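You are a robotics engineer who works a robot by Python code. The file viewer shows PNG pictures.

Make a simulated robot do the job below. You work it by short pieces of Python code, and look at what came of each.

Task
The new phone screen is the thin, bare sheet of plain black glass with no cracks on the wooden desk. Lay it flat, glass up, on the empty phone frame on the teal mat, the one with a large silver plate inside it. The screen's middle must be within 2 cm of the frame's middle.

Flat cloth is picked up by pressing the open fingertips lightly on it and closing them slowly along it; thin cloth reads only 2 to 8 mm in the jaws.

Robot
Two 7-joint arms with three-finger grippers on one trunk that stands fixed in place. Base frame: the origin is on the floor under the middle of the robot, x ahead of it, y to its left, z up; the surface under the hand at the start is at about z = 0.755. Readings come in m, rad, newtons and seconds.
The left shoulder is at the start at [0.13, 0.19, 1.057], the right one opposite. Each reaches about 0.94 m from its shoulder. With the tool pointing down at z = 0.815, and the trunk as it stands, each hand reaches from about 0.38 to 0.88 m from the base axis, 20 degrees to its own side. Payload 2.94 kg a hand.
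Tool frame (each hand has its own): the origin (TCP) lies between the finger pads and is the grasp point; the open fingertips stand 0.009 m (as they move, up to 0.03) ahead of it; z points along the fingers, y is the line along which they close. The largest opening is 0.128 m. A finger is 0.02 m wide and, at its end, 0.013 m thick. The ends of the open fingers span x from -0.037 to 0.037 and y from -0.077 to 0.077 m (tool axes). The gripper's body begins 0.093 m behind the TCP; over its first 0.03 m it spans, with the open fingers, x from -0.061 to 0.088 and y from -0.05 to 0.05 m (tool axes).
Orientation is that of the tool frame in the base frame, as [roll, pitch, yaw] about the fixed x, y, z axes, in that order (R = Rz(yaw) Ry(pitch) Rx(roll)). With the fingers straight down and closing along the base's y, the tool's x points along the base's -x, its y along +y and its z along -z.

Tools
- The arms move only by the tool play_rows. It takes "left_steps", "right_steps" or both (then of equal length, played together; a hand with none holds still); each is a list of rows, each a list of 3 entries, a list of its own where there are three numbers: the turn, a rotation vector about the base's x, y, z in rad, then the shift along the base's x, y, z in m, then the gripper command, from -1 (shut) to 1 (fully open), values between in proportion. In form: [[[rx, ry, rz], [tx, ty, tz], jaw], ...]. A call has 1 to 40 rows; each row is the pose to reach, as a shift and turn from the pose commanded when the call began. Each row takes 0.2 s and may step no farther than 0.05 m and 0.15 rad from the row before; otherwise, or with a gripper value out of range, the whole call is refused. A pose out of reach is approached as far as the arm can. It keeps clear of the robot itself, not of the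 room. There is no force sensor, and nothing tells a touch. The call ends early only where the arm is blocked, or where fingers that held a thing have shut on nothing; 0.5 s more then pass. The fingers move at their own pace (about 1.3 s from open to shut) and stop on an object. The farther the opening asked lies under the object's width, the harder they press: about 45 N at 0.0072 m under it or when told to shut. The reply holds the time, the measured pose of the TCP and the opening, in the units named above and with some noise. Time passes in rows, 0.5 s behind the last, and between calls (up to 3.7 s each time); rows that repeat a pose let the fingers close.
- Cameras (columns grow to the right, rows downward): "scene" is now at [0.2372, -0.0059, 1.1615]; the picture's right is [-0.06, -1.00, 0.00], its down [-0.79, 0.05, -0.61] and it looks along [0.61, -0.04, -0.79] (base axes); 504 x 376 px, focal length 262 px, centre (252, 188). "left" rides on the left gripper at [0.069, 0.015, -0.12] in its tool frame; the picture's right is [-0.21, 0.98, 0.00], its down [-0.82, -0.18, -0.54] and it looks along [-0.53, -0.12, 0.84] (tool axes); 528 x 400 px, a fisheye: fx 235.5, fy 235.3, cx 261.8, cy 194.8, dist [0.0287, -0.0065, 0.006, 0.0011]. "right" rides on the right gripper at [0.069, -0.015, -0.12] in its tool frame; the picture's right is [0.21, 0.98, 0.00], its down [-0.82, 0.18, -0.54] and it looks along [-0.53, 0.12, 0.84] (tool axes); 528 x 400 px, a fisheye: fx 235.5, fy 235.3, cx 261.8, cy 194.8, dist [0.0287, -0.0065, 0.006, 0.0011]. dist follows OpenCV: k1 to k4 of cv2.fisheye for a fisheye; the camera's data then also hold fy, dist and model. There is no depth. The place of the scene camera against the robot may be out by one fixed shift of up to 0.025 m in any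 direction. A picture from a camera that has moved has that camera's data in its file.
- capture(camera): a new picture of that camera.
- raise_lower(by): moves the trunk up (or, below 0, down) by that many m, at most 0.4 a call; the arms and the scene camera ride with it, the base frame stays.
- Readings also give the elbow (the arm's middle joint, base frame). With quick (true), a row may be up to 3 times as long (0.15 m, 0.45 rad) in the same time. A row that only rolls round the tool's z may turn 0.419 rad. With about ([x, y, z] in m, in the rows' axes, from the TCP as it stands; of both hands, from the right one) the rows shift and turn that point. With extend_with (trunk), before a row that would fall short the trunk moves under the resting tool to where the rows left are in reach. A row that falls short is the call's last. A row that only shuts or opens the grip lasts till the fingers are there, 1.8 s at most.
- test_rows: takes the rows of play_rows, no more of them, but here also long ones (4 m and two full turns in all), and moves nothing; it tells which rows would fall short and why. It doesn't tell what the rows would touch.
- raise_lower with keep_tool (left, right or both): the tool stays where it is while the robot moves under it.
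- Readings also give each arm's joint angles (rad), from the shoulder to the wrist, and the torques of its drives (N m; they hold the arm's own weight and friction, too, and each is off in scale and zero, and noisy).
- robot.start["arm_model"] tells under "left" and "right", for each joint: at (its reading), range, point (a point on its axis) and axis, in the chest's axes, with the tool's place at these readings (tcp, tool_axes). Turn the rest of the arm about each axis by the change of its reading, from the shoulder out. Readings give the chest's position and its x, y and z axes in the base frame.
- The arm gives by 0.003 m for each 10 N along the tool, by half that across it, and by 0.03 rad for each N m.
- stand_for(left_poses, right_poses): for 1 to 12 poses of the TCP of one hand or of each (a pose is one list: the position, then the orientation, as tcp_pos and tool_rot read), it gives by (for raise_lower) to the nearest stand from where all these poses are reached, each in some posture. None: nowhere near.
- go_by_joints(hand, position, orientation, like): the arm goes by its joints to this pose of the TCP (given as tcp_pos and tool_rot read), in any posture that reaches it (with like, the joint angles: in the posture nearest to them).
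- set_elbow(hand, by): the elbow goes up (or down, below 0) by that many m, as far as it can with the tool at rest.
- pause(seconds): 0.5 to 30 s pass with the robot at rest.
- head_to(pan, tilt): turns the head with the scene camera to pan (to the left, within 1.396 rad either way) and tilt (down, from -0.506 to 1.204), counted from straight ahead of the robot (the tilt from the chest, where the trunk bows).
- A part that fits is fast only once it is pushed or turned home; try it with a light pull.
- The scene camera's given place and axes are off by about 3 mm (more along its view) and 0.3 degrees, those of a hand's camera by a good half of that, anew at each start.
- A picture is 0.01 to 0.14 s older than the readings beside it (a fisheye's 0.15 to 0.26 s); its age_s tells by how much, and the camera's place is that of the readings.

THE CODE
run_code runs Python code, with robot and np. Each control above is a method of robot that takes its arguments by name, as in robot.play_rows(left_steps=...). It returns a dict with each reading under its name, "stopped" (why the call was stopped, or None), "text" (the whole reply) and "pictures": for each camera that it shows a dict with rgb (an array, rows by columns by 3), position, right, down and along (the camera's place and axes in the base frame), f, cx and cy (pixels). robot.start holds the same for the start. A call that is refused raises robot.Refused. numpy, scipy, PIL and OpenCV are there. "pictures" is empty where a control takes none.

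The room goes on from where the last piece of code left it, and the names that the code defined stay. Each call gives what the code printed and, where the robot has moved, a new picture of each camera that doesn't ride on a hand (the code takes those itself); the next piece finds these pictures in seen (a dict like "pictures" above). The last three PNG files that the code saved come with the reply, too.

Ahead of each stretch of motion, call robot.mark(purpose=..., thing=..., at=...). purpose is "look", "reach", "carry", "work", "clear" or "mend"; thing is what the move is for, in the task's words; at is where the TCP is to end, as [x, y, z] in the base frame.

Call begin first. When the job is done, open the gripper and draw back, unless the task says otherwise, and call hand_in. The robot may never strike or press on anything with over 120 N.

Request:
begin()

```text
The code runs in /workdir/runs/start0.
clock: 0.0
left_tcp_pos: [0.5955, 0.2173, 1.0021]
left_tool_rot: [-3.141, 0.001, -3.139]
left_finger_gap: 0.128
left_joint angles: [1.953, 1.311, -0.752, 1.742, -1.422, 2.011, -2.201]
left_joint torques: [15.77, 5.76, 8.15, -0.42, 0.01, 0.06, 0.0]
left_elbow: [0.3925, 0.4429, 1.0928]
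right_tcp_pos: [0.6202, -0.198, 0.9999]
right_tool_rot: [3.14, 0.001, -3.141]
right_finger_gap: 0.1283
right_joint angles: [1.998, 1.227, -0.796, 1.648, -1.475, 2.011, -2.224]
right_joint torques: [22.89, 4.29, 8.19, -0.07, -0.07, 0.0, 0.07]
right_elbow: [0.4121, -0.4176, 1.0935]
trunk travel left (down, up): [-0.259, 0.289]
chest position: [0.0804, 0.0008, 1.0573]
chest axes: [[0.803, 0.0002, -0.5959], [-0.0002, 1.0, 0.0], [0.5959, 0.0001, 0.803]]
head pan, tilt: [-0.065, 0.908]
at 0 s; pictures: scene
```

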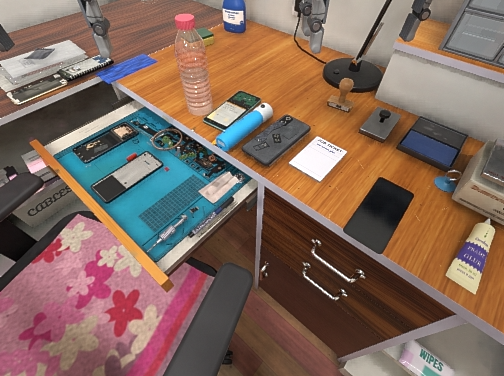

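```python
from PIL import Image
import cv2
print(robot.start.keys())
print(robot.start['text'])
print(robot.start['arm_model'])
P={}
for c in ['scene','left','right']:
    r=robot.capture(camera=c)
    p=r['pictures'][c];P[c]=p
    print({k:v for k,v in p.items() if k!='rgb'})
    Image.fromarray(p['rgb']).resize((p['rgb'].shape[1]*3,p['rgb'].shape[0]*3),Image.LANCZOS).save(c+'.png')
```

```text
dict_keys(['stopped', 'text', 'clock', 'left_tcp_pos', 'left_tool_rot', 'left_finger_gap', 'left_joint angles', 'left_joint torques', 'left_elbow', 'right_tcp_pos', 'right_tool_rot', 'right_finger_gap', 'right_joint angles', 'right_joint torques', 'right_elbow', 'trunk travel left (down, up)', 'chest position', 'chest axes', 'head pan, tilt', 'pictures', 'arm_model'])
clock: 0.0
left_tcp_pos: [0.5955, 0.2173, 1.0021]
left_tool_rot: [-3.141, 0.001, -3.139]
left_finger_gap: 0.128
left_joint angles: [1.953, 1.311, -0.752, 1.742, -1.422, 2.011, -2.201]
left_joint torques: [15.77, 5.76, 8.15, -0.42, 0.01, 0.06, 0.0]
left_elbow: [0.3925, 0.4429, 1.0928]
right_tcp_pos: [0.6202, -0.198, 0.9999]
right_tool_rot: [3.14, 0.001, -3.141]
right_finger_gap: 0.1283
right_joint angles: [1.998, 1.227, -0.796, 1.648, -1.475, 2.011, -2.224]
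right_joint torques: [22.89, 4.29, 8.19, -0.07, -0.07, 0.0, 0.07]
right_elbow: [0.4121, -0.4176, 1.0935]
trunk travel left (down, up): [-0.259, 0.289]
chest position: [0.0804, 0.0008, 1.0573]
chest axes: [[0.803, 0.0002, -0.5959], [-0.0002, 1.0, 0.0], [0.5959, 0.0001, 0.803]]
head pan, tilt: [-0.065, 0.908]
{'left': {'at': [1.95355, 1.30987, -0.75189, 1.74236, -1.42227, 2.00992, -2.20138], 'range': [[-1.15192, 2.96706], [-0.40143, 2.56563], [-2.56563, 2.56563], [0.03491, 2.51327], [-2.86234, 2.86234], [-2.00713, 2.00713], [-3.00197, 3.00197]], 'point': [[0.02, 0.1256, 0.0], [0.04, 0.1898, 0.0283], [0.0939, 0.2718, 0.0763], [0.2279, 0.4438, 0.2118], [0.2634, 0.3851, 0.3003], [0.3035, 0.2183, 0.4511], [0.3363, 0.2183, 0.407]], 'axis': [[0.0, -0.9553, -0.2955], [-0.3734, -0.2741, 0.8862], [-0.4935, -0.7503, -0.44], [0.8288, -0.2521, -0.4995], [-0.1757, 0.7303, -0.6601], [0.648, 0.5906, 0.4809], [-0.596, 0.0002, 0.803]], 'slides': [False, False, False, False, False, False, False], 'tcp': [0.4454, 0.2182, 0.26], 'tool_axes': [[-0.803, -0.0012, -0.596], [-0.0009, 1.0, -0.0009], [0.596, -0.0002, -0.803]]}, 'right': {'at': [1.99858, 1.22627, -0.79657, 1.64689, -1.47428, 2.00992, -2.2239], 'range': [[-1.15192, 2.96706], [-0.40143, 2.56563], [-2.56563, 2.56563], [0.03491, 2.51327], [-2.86234, 2.86234], [-2.00713, 2.00713], [-3.00197, 3.00197]], 'point': [[0.02, -0.1256, 0.0], [0.0396, -0.1896, 0.0291], [0.0993, -0.2649, 0.0809], [0.2458, -0.4198, 0.2239], [0.2836, -0.3625, 0.3123], [0.3265, -0.1982, 0.4652], [0.3593, -0.1982, 0.4211]], 'axis': [[0.0, -0.9553, 0.2955], [0.4149, -0.2689, -0.8692], [0.5467, -0.6901, 0.4744], [-0.8051, -0.2775, 0.5241], [0.1878, 0.719, 0.6692], [-0.6375, 0.6075, -0.4738], [0.5965, -0.0001, -0.8026]], 'slides': [False, False, False, False, False, False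, False], 'tcp': [0.4684, -0.1982, 0.2742], 'tool_axes': [[-0.8026, -0.0001, -0.5965], [-0.0001, 1.0, -0.0002], [0.5965, -0.0001, -0.8026]]}}
{'position': array([ 0.2372, -0.0059,  1.1615]), 'right': array([-0.0648, -0.9979,  0.    ]), 'down': array([-0.7868,  0.0511, -0.615 ]), 'along': array([ 0.6138, -0.0399, -0.7885]), 'f': 261.7, 'cx': 252.0, 'cy': 188.0, 'age_s': 0.018}
{'position': array([0.5262, 0.2329, 1.1209]), 'right': array([2.141e-01, 9.768e-01, 3.000e-04]), 'down': array([ 0.821 , -0.1801,  0.5417]), 'along': array([ 0.5293, -0.1158, -0.8406]), 'f': 235.5, 'cx': 261.8, 'cy': 194.8, 'fy': 235.3, 'dist': array([ 0.0287, -0.0065,  0.006 ,  0.0011]), 'model': 'fisheye', 'age_s': 0.212}
{'position': array([ 0.5514, -0.2124,  1.1192]), 'right': array([-0.2157,  0.9764, -0.0013]), 'down': array([0.8208, 0.182 , 0.5413]), 'along': array([ 0.5288,  0.1158, -0.8408]), 'f': 235.5, 'cx': 261.8, 'cy': 194.8, 'fy': 235.3, 'dist': array([ 0.0287, -0.0065,  0.006 ,  0.0011]), 'model': 'fisheye', 'age_s': 0.217}
at 0 s; pictures: scene.png, left.png, right.png
```

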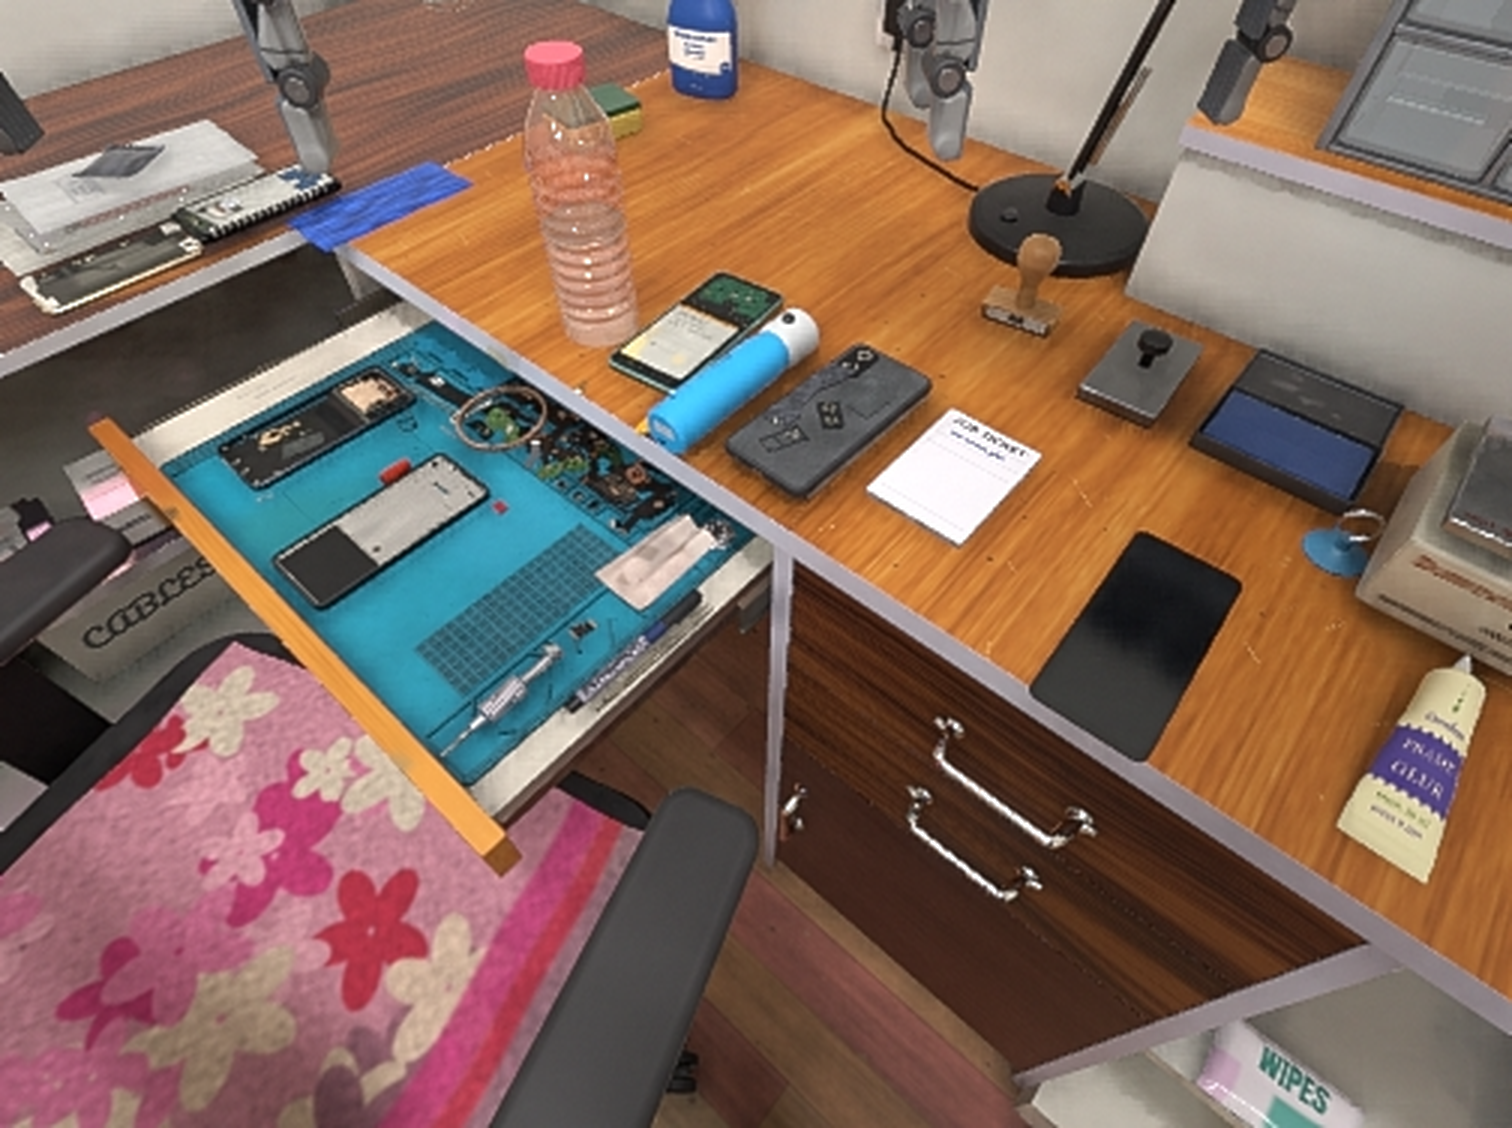

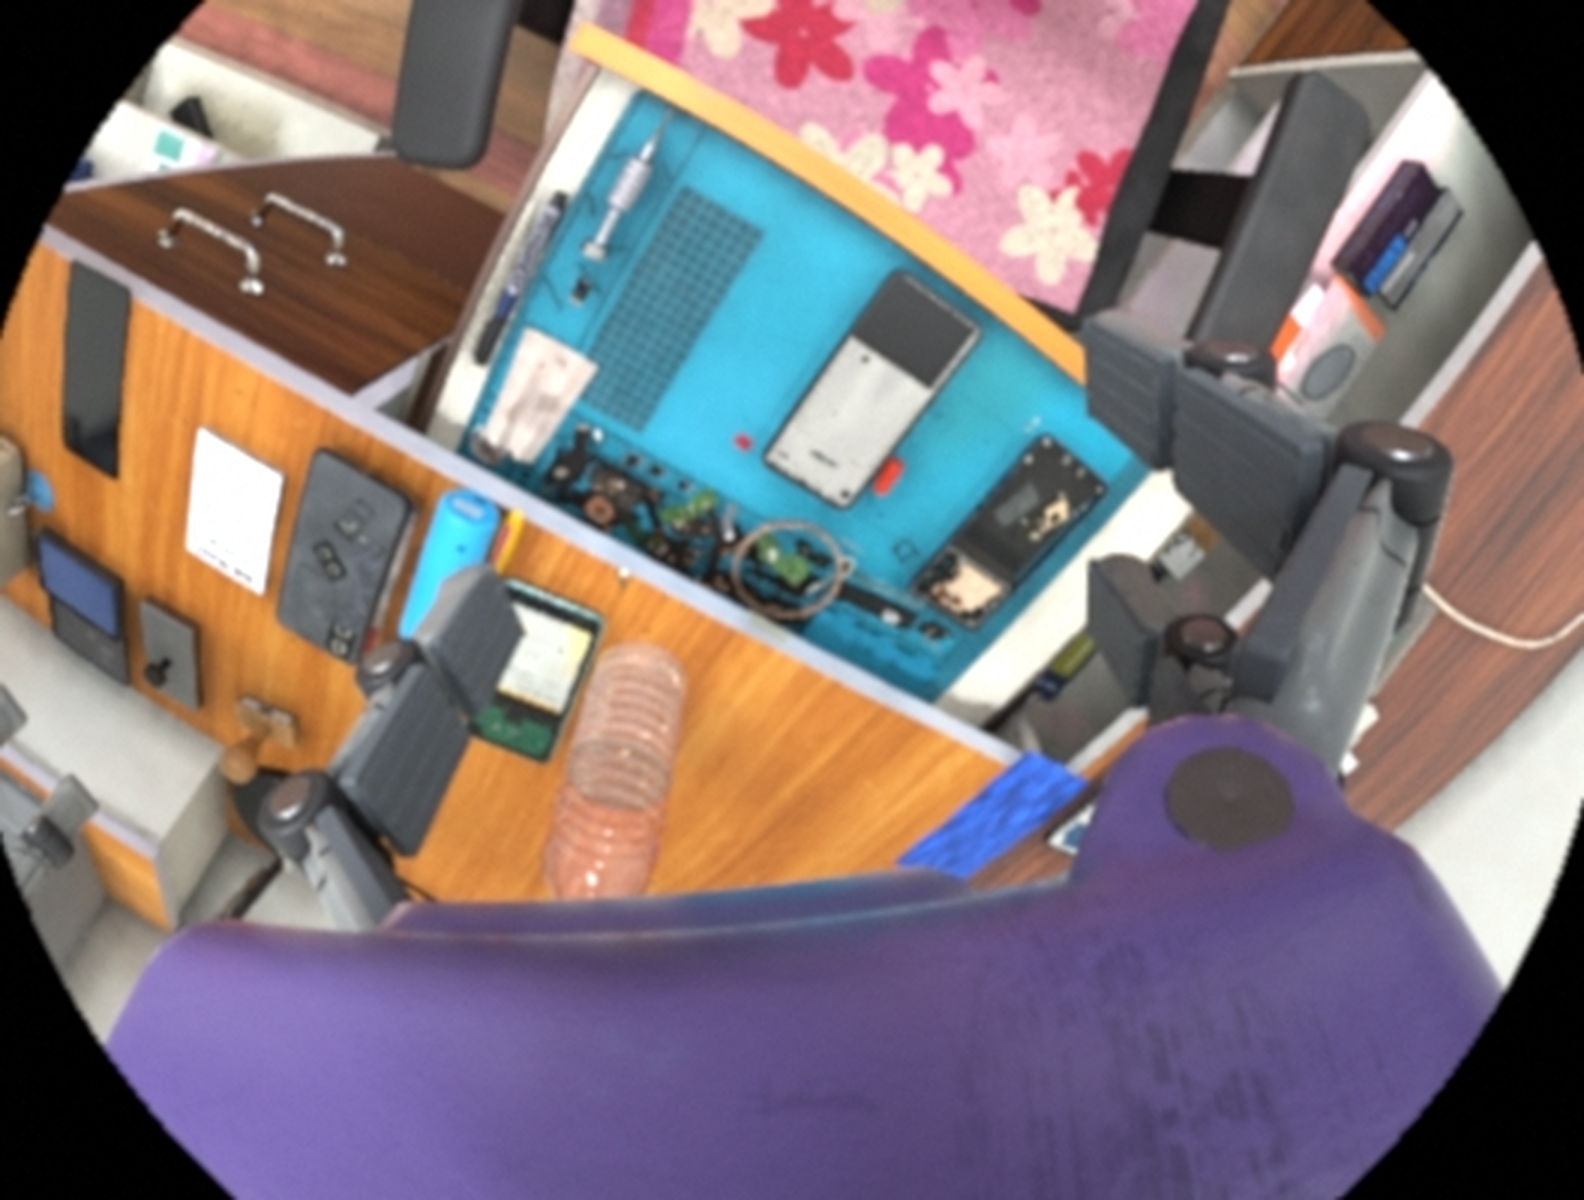

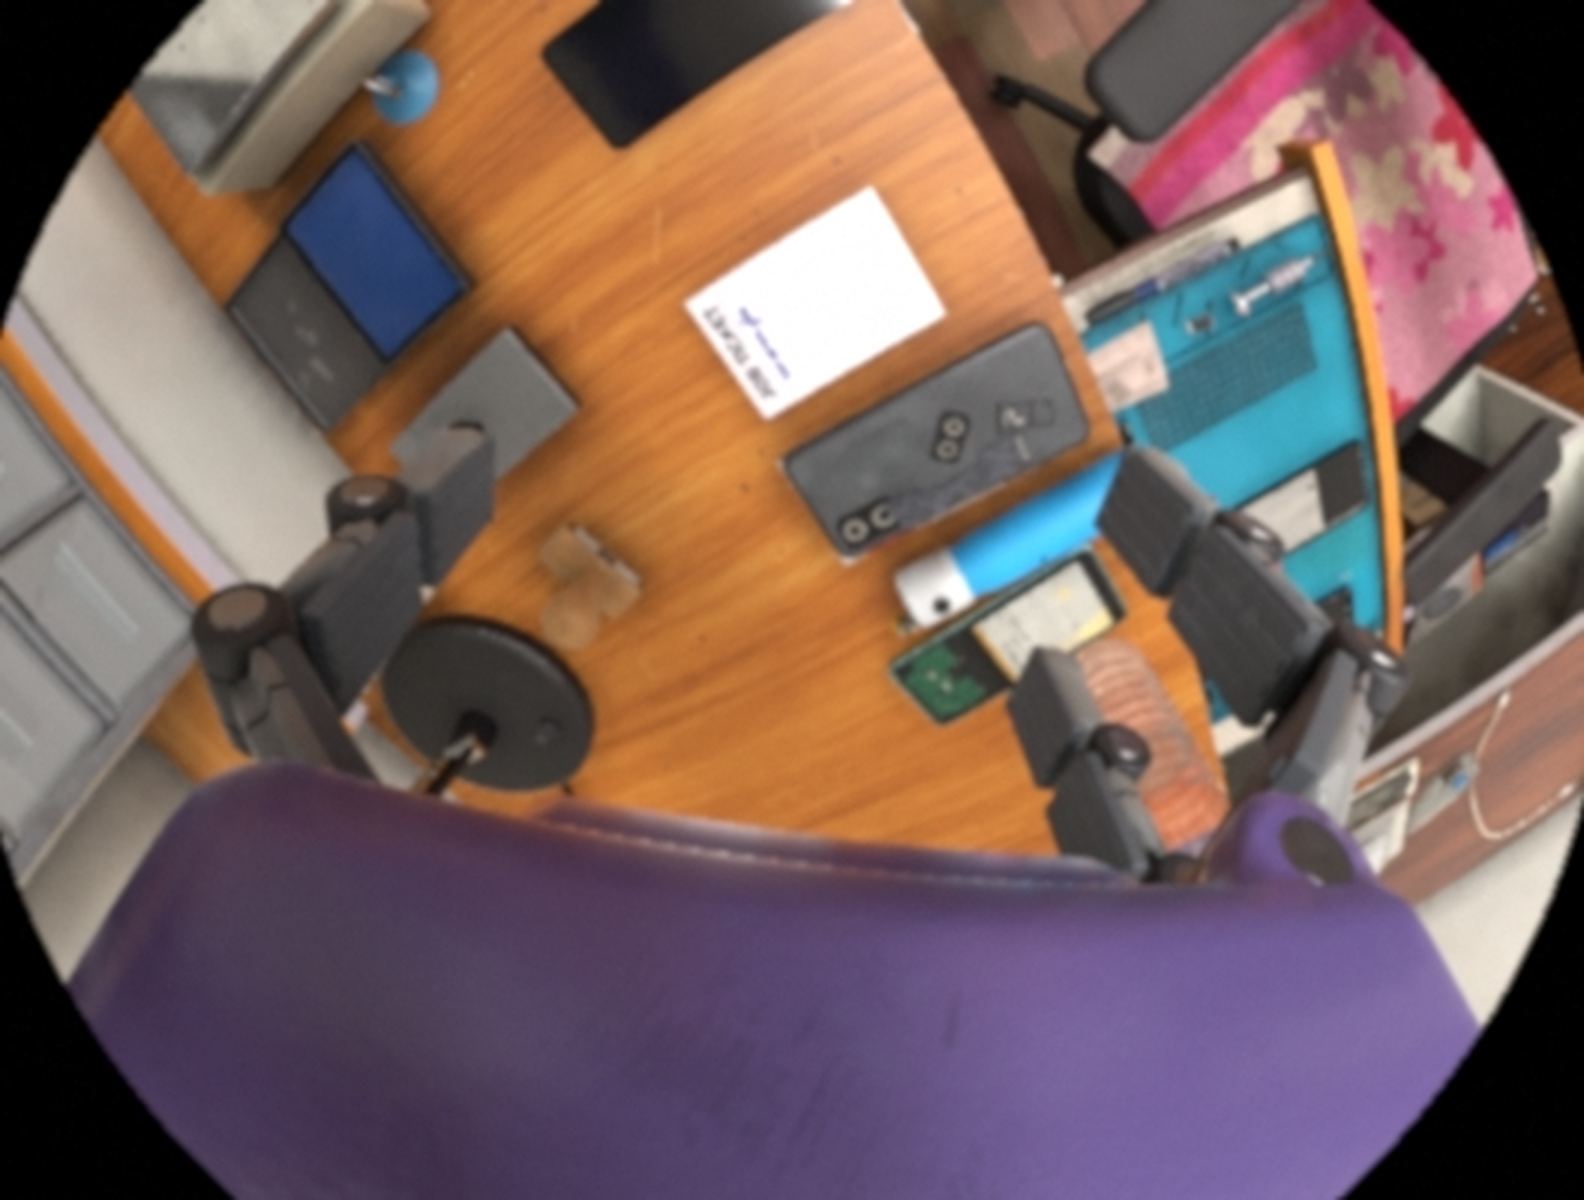

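```python
from scipy.spatial.transform import Rotation as Rot
def cap(c,n=6):
    ims=[];ps=[]
    for i in range(n):
        p=robot.capture(camera=c)['pictures'][c]; ims.append(p['rgb'].astype(float)); ps.append(p)
    q=dict(p); q['rgb']=np.clip(np.mean(ims,0),0,255).astype(np.uint8)
    for k in ['position','right','down','along']:
        q[k]=np.mean([pp[k] for pp in ps],0)
    return q
def ray(p,u,v):
    if p.get('model')=='fisheye':
        K=np.array([[p['f'],0,p['cx']],[0,p['fy'],p['cy']],[0,0,1]])
        x=(u-p['cx'])/p['f'];y=(v-p['cy'])/p['fy'];td=np.hypot(x,y);t=td;k=p['dist']
        for i in range(20): t=td/(1+k[0]*t**2+k[1]*t**4+k[2]*t**6+k[3]*t**8)
        d=np.array([np.sin(t)*x/max(td,1e-9),np.sin(t)*y/max(td,1e-9),np.cos(t)])
    else:
        d=np.array([(u-p['cx'])/p['f'],(v-p['cy'])/p['f'],1])
    d=d[0]*p['right']+d[1]*p['down']+d[2]*p['along']
    return d/np.linalg.norm(d)
def proj(p,X):
    X=np.asarray(X,float)-p['position']
    x=X@p['right'];y=X@p['down'];z=X@p['along']
    if p.get('model')=='fisheye':
        r=np.hypot(x,y);t=np.arctan2(r,z);k=p['dist']
        td=t*(1+k[0]*t**2+k[1]*t**4+k[2]*t**6+k[3]*t**8)
        return np.stack([p['cx']+p['f']*td*x/r,p['cy']+p['fy']*td*y/r],-1)
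    return np.stack([p['cx']+p['f']*x/z,p['cy']+p['f']*y/z],-1)
def onz(p,u,v,z):
    d=ray(p,u,v);return p['position']+d*(z-p['position'][2])/d[2]
def tri(obs):
    A=np.zeros((3,3));b=np.zeros(3)
    for p,u,v in obs:
        d=ray(p,u,v);M=np.eye(3)-np.outer(d,d);A+=M;b+=M@p['position']
    X=np.linalg.solve(A,b)
    return X,[np.round(proj(p,X)-[u,v],1) for p,u,v in obs]
def crop(p,x0,y0,x1,y1,s,name,grid=10,gamma=1.0,pts=None):
    im=p['rgb'][y0:y1,x0:x1]
    im=(255*(im/255.)**gamma).astype(np.uint8)
    im=cv2.resize(im,None,fx=s,fy=s,interpolation=cv2.INTER_CUBIC)
    for x in range((x0//grid+1)*grid,x1,grid):
        X=int((x-x0+.5)*s);cv2.line(im,(X,0),(X,8),(255,255,0),1);cv2.putText(im,str(x),(X-12,20),0,.4,(255,255,0),1)
    for y in range((y0//grid+1)*grid,y1,grid):
        Y=int((y-y0+.5)*s);cv2.line(im,(0,Y),(8,Y),(255,255,0),1);cv2.putText(im,str(y),(10,Y+4),0,.4,(255,255,0),1)
    if pts is not None:
        for u,v in pts: cv2.circle(im,(int((u-x0+.5)*s),int((v-y0+.5)*s)),2,(0,255,0),-1)
    Image.fromarray(im).save(name)
P={c:cap(c) for c in ['scene','left','right']}
P0=dict(P)
crop(P['scene'],320,160,440,270,10,'a.png',gamma=.7)
crop(P['scene'],70,130,190,220,10,'b.png')
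crop(P['left'],0,60,110,210,8,'c.png',gamma=.8)
```

```text
at 0 s; pictures: a.png, b.png, c.png
```

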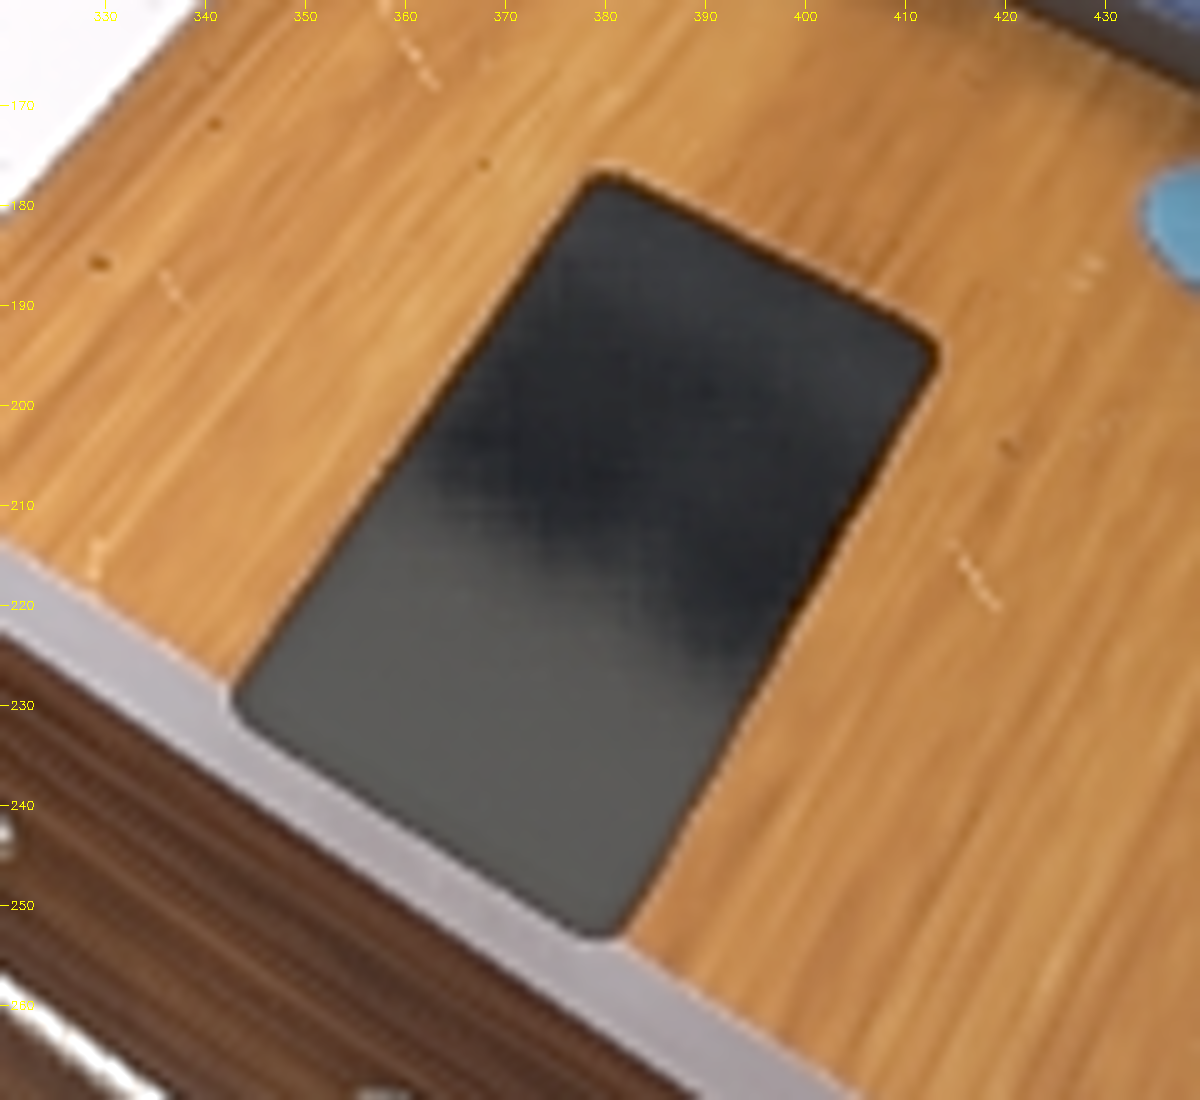

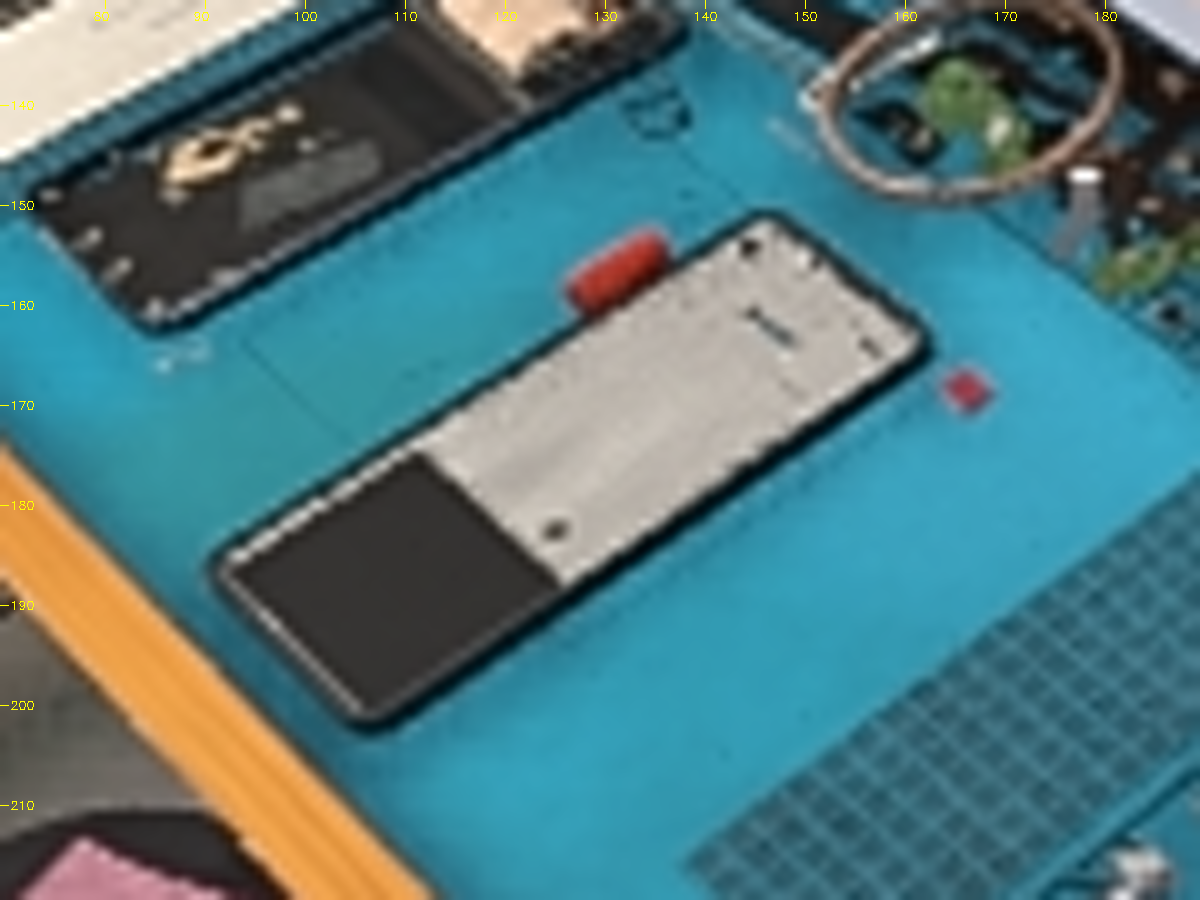

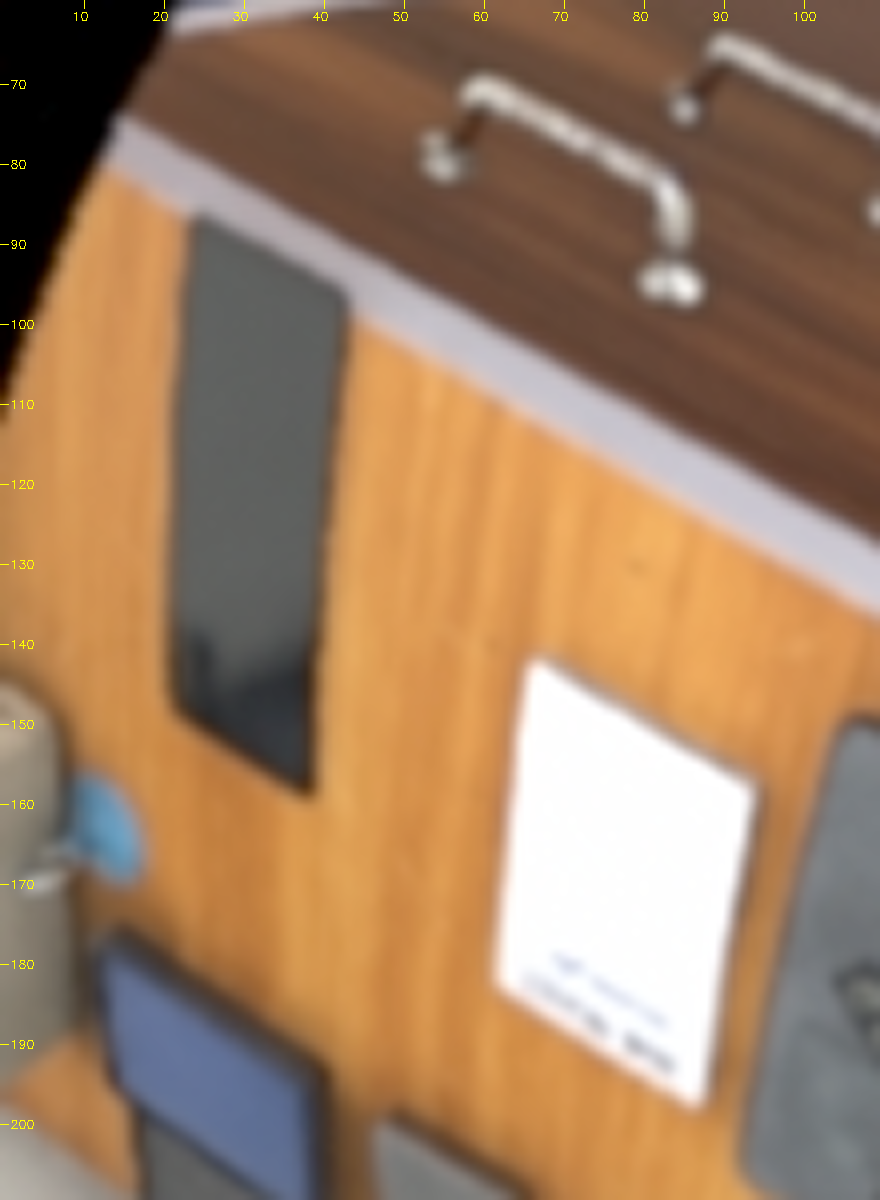

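```python
crop(P['right'],170,0,370,190,6,'a.png',gamma=.9)
crop(P['left'],235,75,345,185,10,'b.png')
crop(P['scene'],235,105,355,195,10,'c.png',gamma=.9)
```

```text
at 0 s; pictures: a.png, b.png, c.png
```

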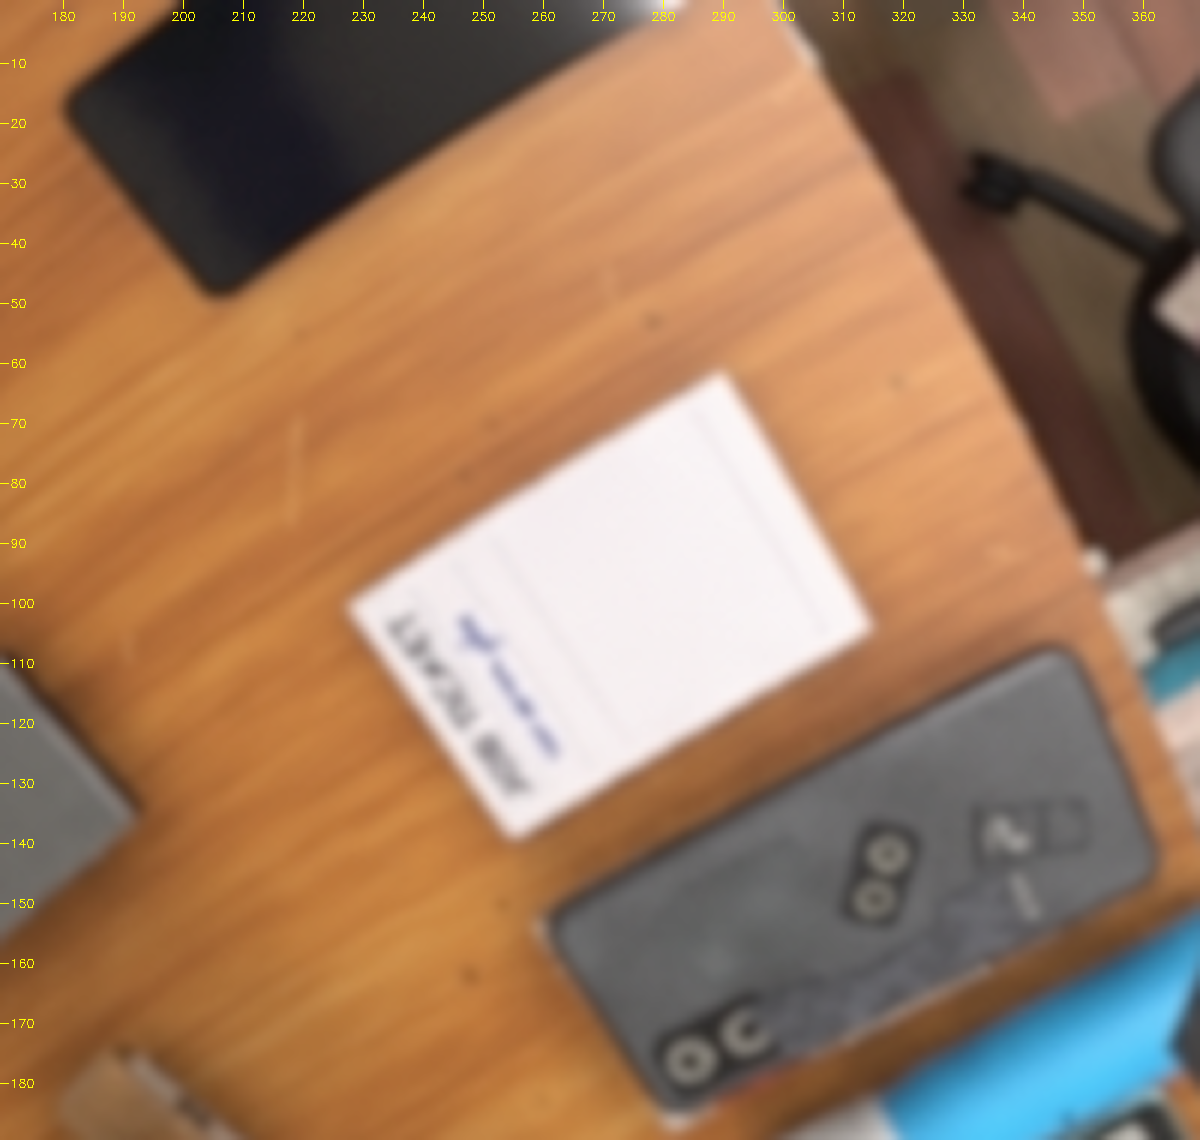

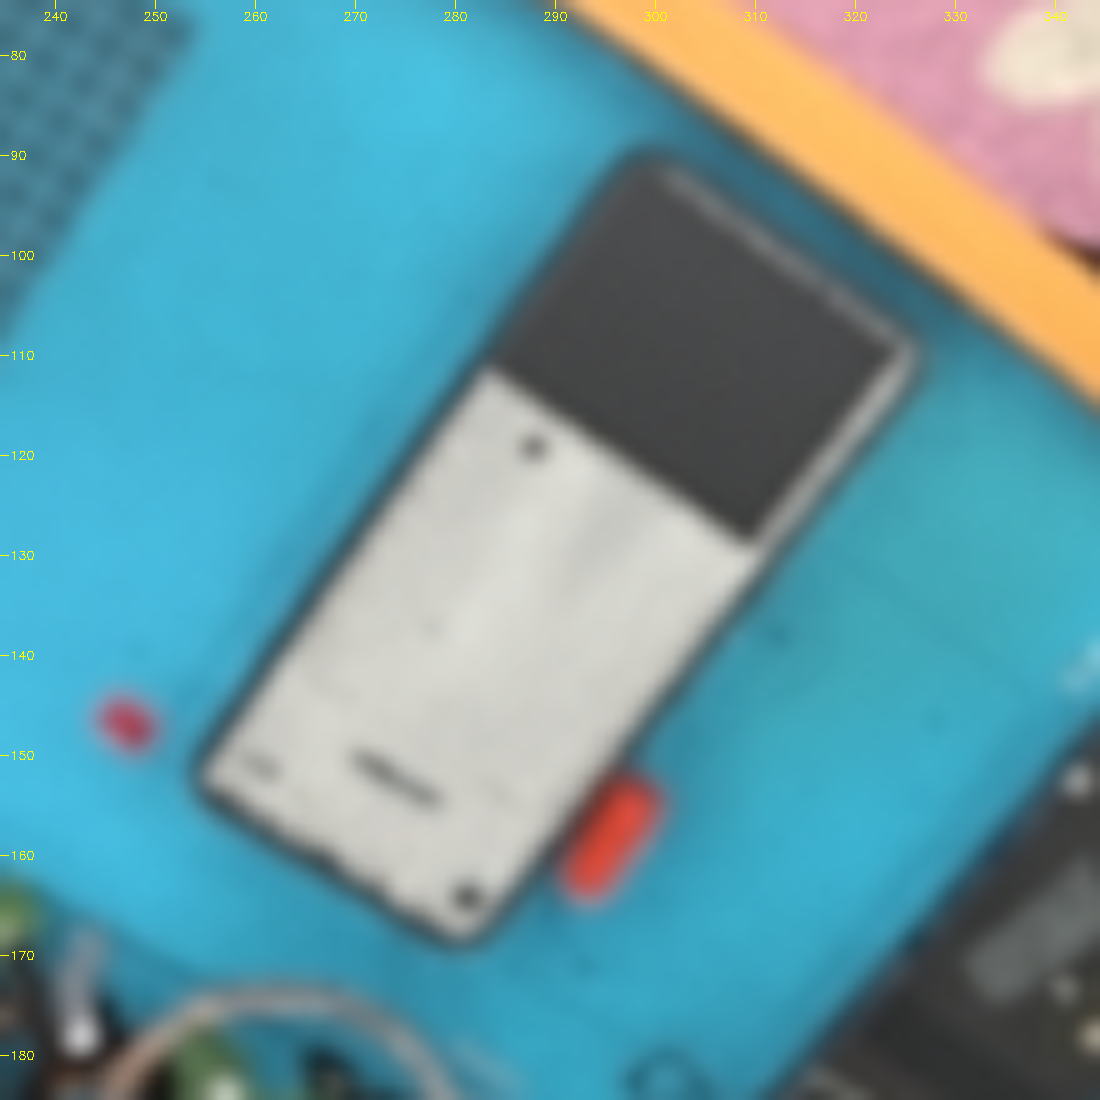

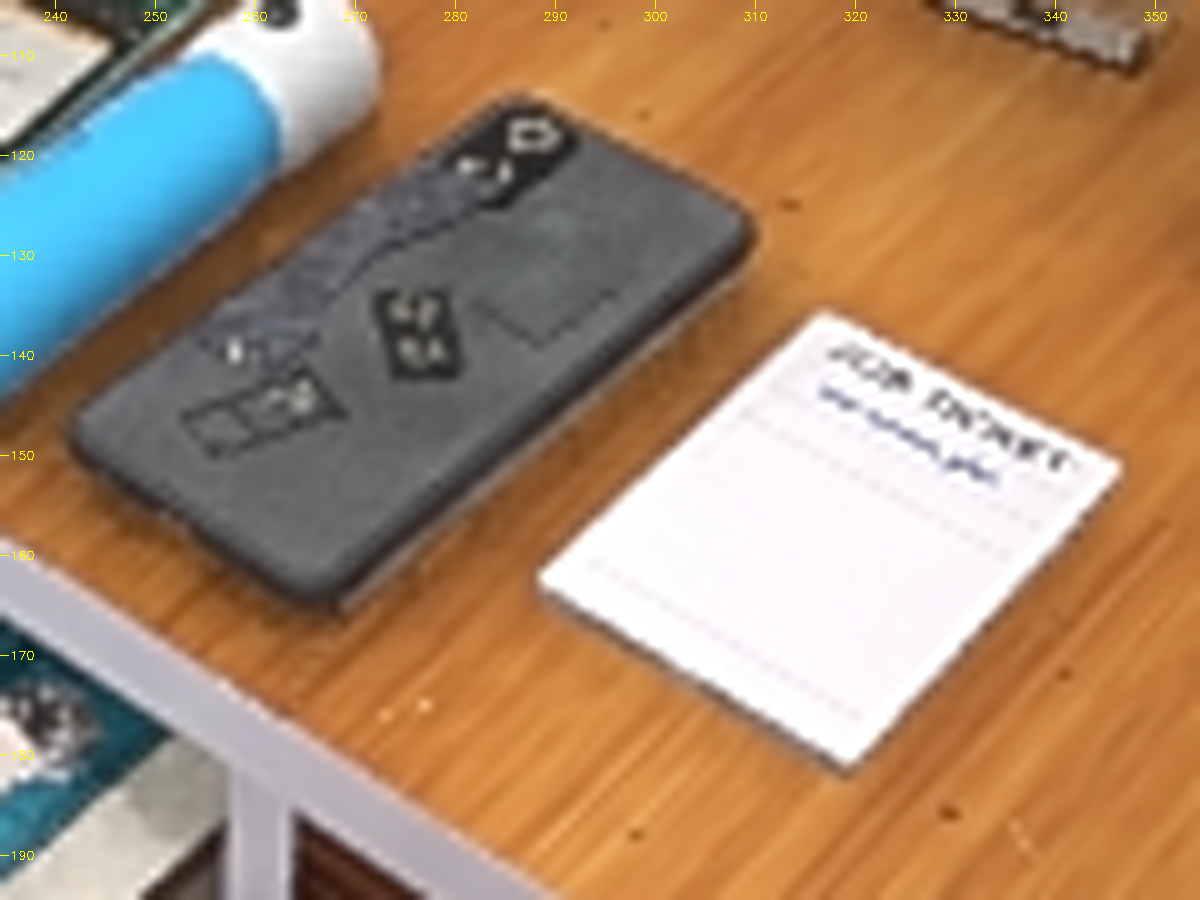

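```python
from scipy.optimize import least_squares
np.set_printoptions(precision=4,suppress=True,linewidth=150)
obs={
'tTL':dict(scene=(316.7,135.2),right=(255.2,140.0),left=(87.6,198.6)),
'tTR':dict(scene=(347.2,151),right=(226.8,100.3),left=(61.2,182.8)),
'tBR':dict(scene=(319.4,181.4),right=(290,61),left=(65.7,141.3)),
'tBL':dict(scene=(288,162.2),right=(315.5,104.3),left=(94.2,157.8)),
'd1':dict(scene=(329.3,185.8),right=(278.2,53)),
'd2':dict(scene=(298,188),right=(319,63),left=(79.3,130.2)),
'd3':dict(scene=(313.6,124.9),right=(247.7,162)),
'h1':dict(scene=(125,182.5),left=(287.7,119.2)),
'h2':dict(scene=(144.4,154.2),left=(281.1,164.1)),
'red':dict(scene=(166.2,168.5),left=(247.3,146.9)),
'bc':dict(scene=(111.5,174.5),left=(309.5,129.3)),
'sFL':dict(scene=(379.3,175.3),right=(205.6,50.8),left=(38.8,160)),
'sFR':dict(scene=(415,193.6),right=(178.7,16.3),left=(21,148.5)),
}
def adj(p,x):
    q=dict(p);R=Rot.from_rotvec(x[3:6]).as_matrix()
    q['position']=p['position']+x[:3]
    for k in ['right','down','along']: q[k]=R@p[k]
    return q
cams=['scene','left','right'];names=list(obs)
X0=[tri([(P0[c],*uv) for c,uv in obs[n].items()])[0] for n in names]
def res(x):
    C={c:adj(P0[c],x[6*i:6*i+6]) for i,c in enumerate(cams)}
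    r=[]
    for j,n in enumerate(names):
        X=x[18+3*j:21+3*j]
        for c,uv in obs[n].items(): r+=list((proj(C[c],X)-uv)/.4)
    r+=list(x[0:3]/.015)+list(x[3:6]/.005)
    for i in (1,2): r+=list(x[6*i:6*i+3]/.002)+list(x[6*i+3:6*i+6]/.003)
    return np.array(r)
s=least_squares(res,np.r_[np.zeros(18),np.ravel(X0)])
print(s.cost,s.x[:18].reshape(3,6))
for j,n in enumerate(names): print(n,s.x[18+3*j:21+3*j])
C={c:adj(P0[c],s.x[6*i:6*i+6]) for i,c in enumerate(cams)}
camx=s.x[:18].reshape(3,6)
```

```text
7.548141049722785 [[-0.0062 -0.0133 -0.0094  0.0007 -0.003  -0.0048]
 [-0.0003  0.     -0.0002 -0.      0.0016  0.0016]
 [ 0.0004  0.0002  0.0004  0.     -0.0004 -0.0004]]
tTL [ 0.6782 -0.1959  0.7612]
tTR [ 0.6232 -0.2506  0.7617]
tBR [ 0.5451 -0.1724  0.7599]
tBL [ 0.5993 -0.1182  0.7601]
d1 [ 0.5378 -0.1913  0.7534]
d2 [ 0.5366 -0.1292  0.7537]
d3 [ 0.7216 -0.1998  0.7552]
h1 [0.6498 0.2579 0.666 ]
h2 [0.7427 0.2278 0.6678]
red [0.6915 0.1662 0.6631]
bc [0.6792 0.2978 0.6646]
sFL [ 0.554  -0.2957  0.7571]
sFR [ 0.506  -0.3465  0.7558]
at 0 s; pictures: none, as the robot has not moved
```

```python
S=C['scene'];L=C['left'];Rr=C['right']
zs=0.757
sc=[onz(S,*uv,zs) for uv in [(379.3,175.3),(415,193.6),(380.3,255),(341,230.5)]]
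for a in sc: print(a)
sc=np.array(sc);print('len',[np.linalg.norm(sc[i]-sc[(i+1)%4]) for i in range(4)],sc.mean(0))
e=[onz(S,*uv,.755) for uv in [(235,158.3),(290,194),(320,213.8),(405,269)]]
print(np.array(e))
e=np.array(e);ed=(e[0]-e[-1]);ed/=np.linalg.norm(ed);print('edge dir',ed,np.degrees(np.arctan2(ed[1],ed[0])))
nrm=np.array([ed[1],-ed[0],0]);print('inward',nrm,[(a-e[2])@nrm for a in sc])
print('right edge',[(onz(Rr,*uv,.755)-e[2])@nrm for uv in [(298,0),(320,35),(340,70),(350,90)]])
print('left edge',[(onz(L,*uv,.755)-e[2])@nrm for uv in [(14,80.5),(60,109),(109,136.5)]])
fr=np.array([onz(L,*uv,.668) for uv in [(298.3,87.5),(328,108.5),(281.5,171),(252.3,153.3)]])
print(fr,fr.mean(0),[np.linalg.norm(fr[i]-fr[(i+1)%4]) for i in range(4)])
def ortho(p,c,z,half,name,ax=None,res=.0005,gamma=1):
    # picture up = ax (inward), right = -ed
    if ax is None: ax=nrm
    rt=np.array([ax[1],-ax[0],0])
    n=int(2*half/res);g=(np.arange(n)-n/2)*res
    X=np.array([c[0],c[1],z])+g[None,:,None]*rt-g[:,None,None]*ax
    uv=proj(p,X).astype(np.float32)
    im=cv2.remap(p['rgb'],uv[...,0],uv[...,1],cv2.INTER_CUBIC)
    im=(255*(im/255.)**gamma).astype(np.uint8)
    st=.05 if half>.15 else .02 if half>.06 else .01
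    for k in np.arange(-int(half/st),int(half/st)+1):
        q=int(n/2+k*st/res)
        cv2.line(im,(q,0),(q,10),(255,255,0),1);cv2.putText(im,'%d'%round(k*st*1000),(q-12,22),0,.4,(255,255,0),1)
        cv2.line(im,(0,q),(10,q),(255,255,0),1);cv2.putText(im,'%d'%round(-k*st*1000),(12,q+4),0,.4,(255,255,0),1)
    cv2.drawMarker(im,(n//2,n//2),(0,255,0),0,12,1)
    if name: Image.fromarray(im).save(name)
    return im
ortho(S,sc.mean(0),.756,.25,'a.png');ortho(L,fr.mean(0),.667,.25,'b.png');ortho(S,fr.mean(0),.667,.25,'c.png')
```

```text
[ 0.5546 -0.2958  0.757 ]
[ 0.5053 -0.3461  0.757 ]
[ 0.3902 -0.2353  0.757 ]
[ 0.438 -0.185  0.757]
len [np.float64(0.07040211738834005), np.float64(0.1597339460399477), np.float64(0.06935026769576626), np.float64(0.16081899516731632)] [ 0.472  -0.2656  0.757 ]
[[ 0.6241 -0.0102  0.755 ]
 [ 0.5224 -0.1113  0.755 ]
 [ 0.4748 -0.1578  0.755 ]
 [ 0.3659 -0.2661  0.755 ]]
edge dir [0.7103 0.7039 0.    ] 44.74030100374726
inward [ 0.7039 -0.7103  0.    ] [np.float64(0.1541883595897089), np.float64(0.15523072186718787), np.float64(-0.004458384840651065), np.float64(-0.0065571703005164765)]
right edge [np.float64(0.0013821169613182592), np.float64(0.0006701768872906657), np.float64(-0.0008687092329096905), np.float64(-0.001257154840289362)]
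left edge [np.float64(-0.0007310187412673669), np.float64(0.002263920884218111), np.float64(0.0013342938040260177)]
[[0.5912 0.2885 0.668 ]
 [0.6416 0.34   0.668 ]
 [0.7594 0.2255 0.668 ]
 [0.7059 0.1735 0.668 ]] [0.6745 0.2569 0.668 ] [np.float64(0.07202472570207036), np.float64(0.16429933662228097), np.float64(0.07454676672426482), np.float64(0.16243643401071553)]
at 0 s; pictures: a.png, b.png, c.png
```

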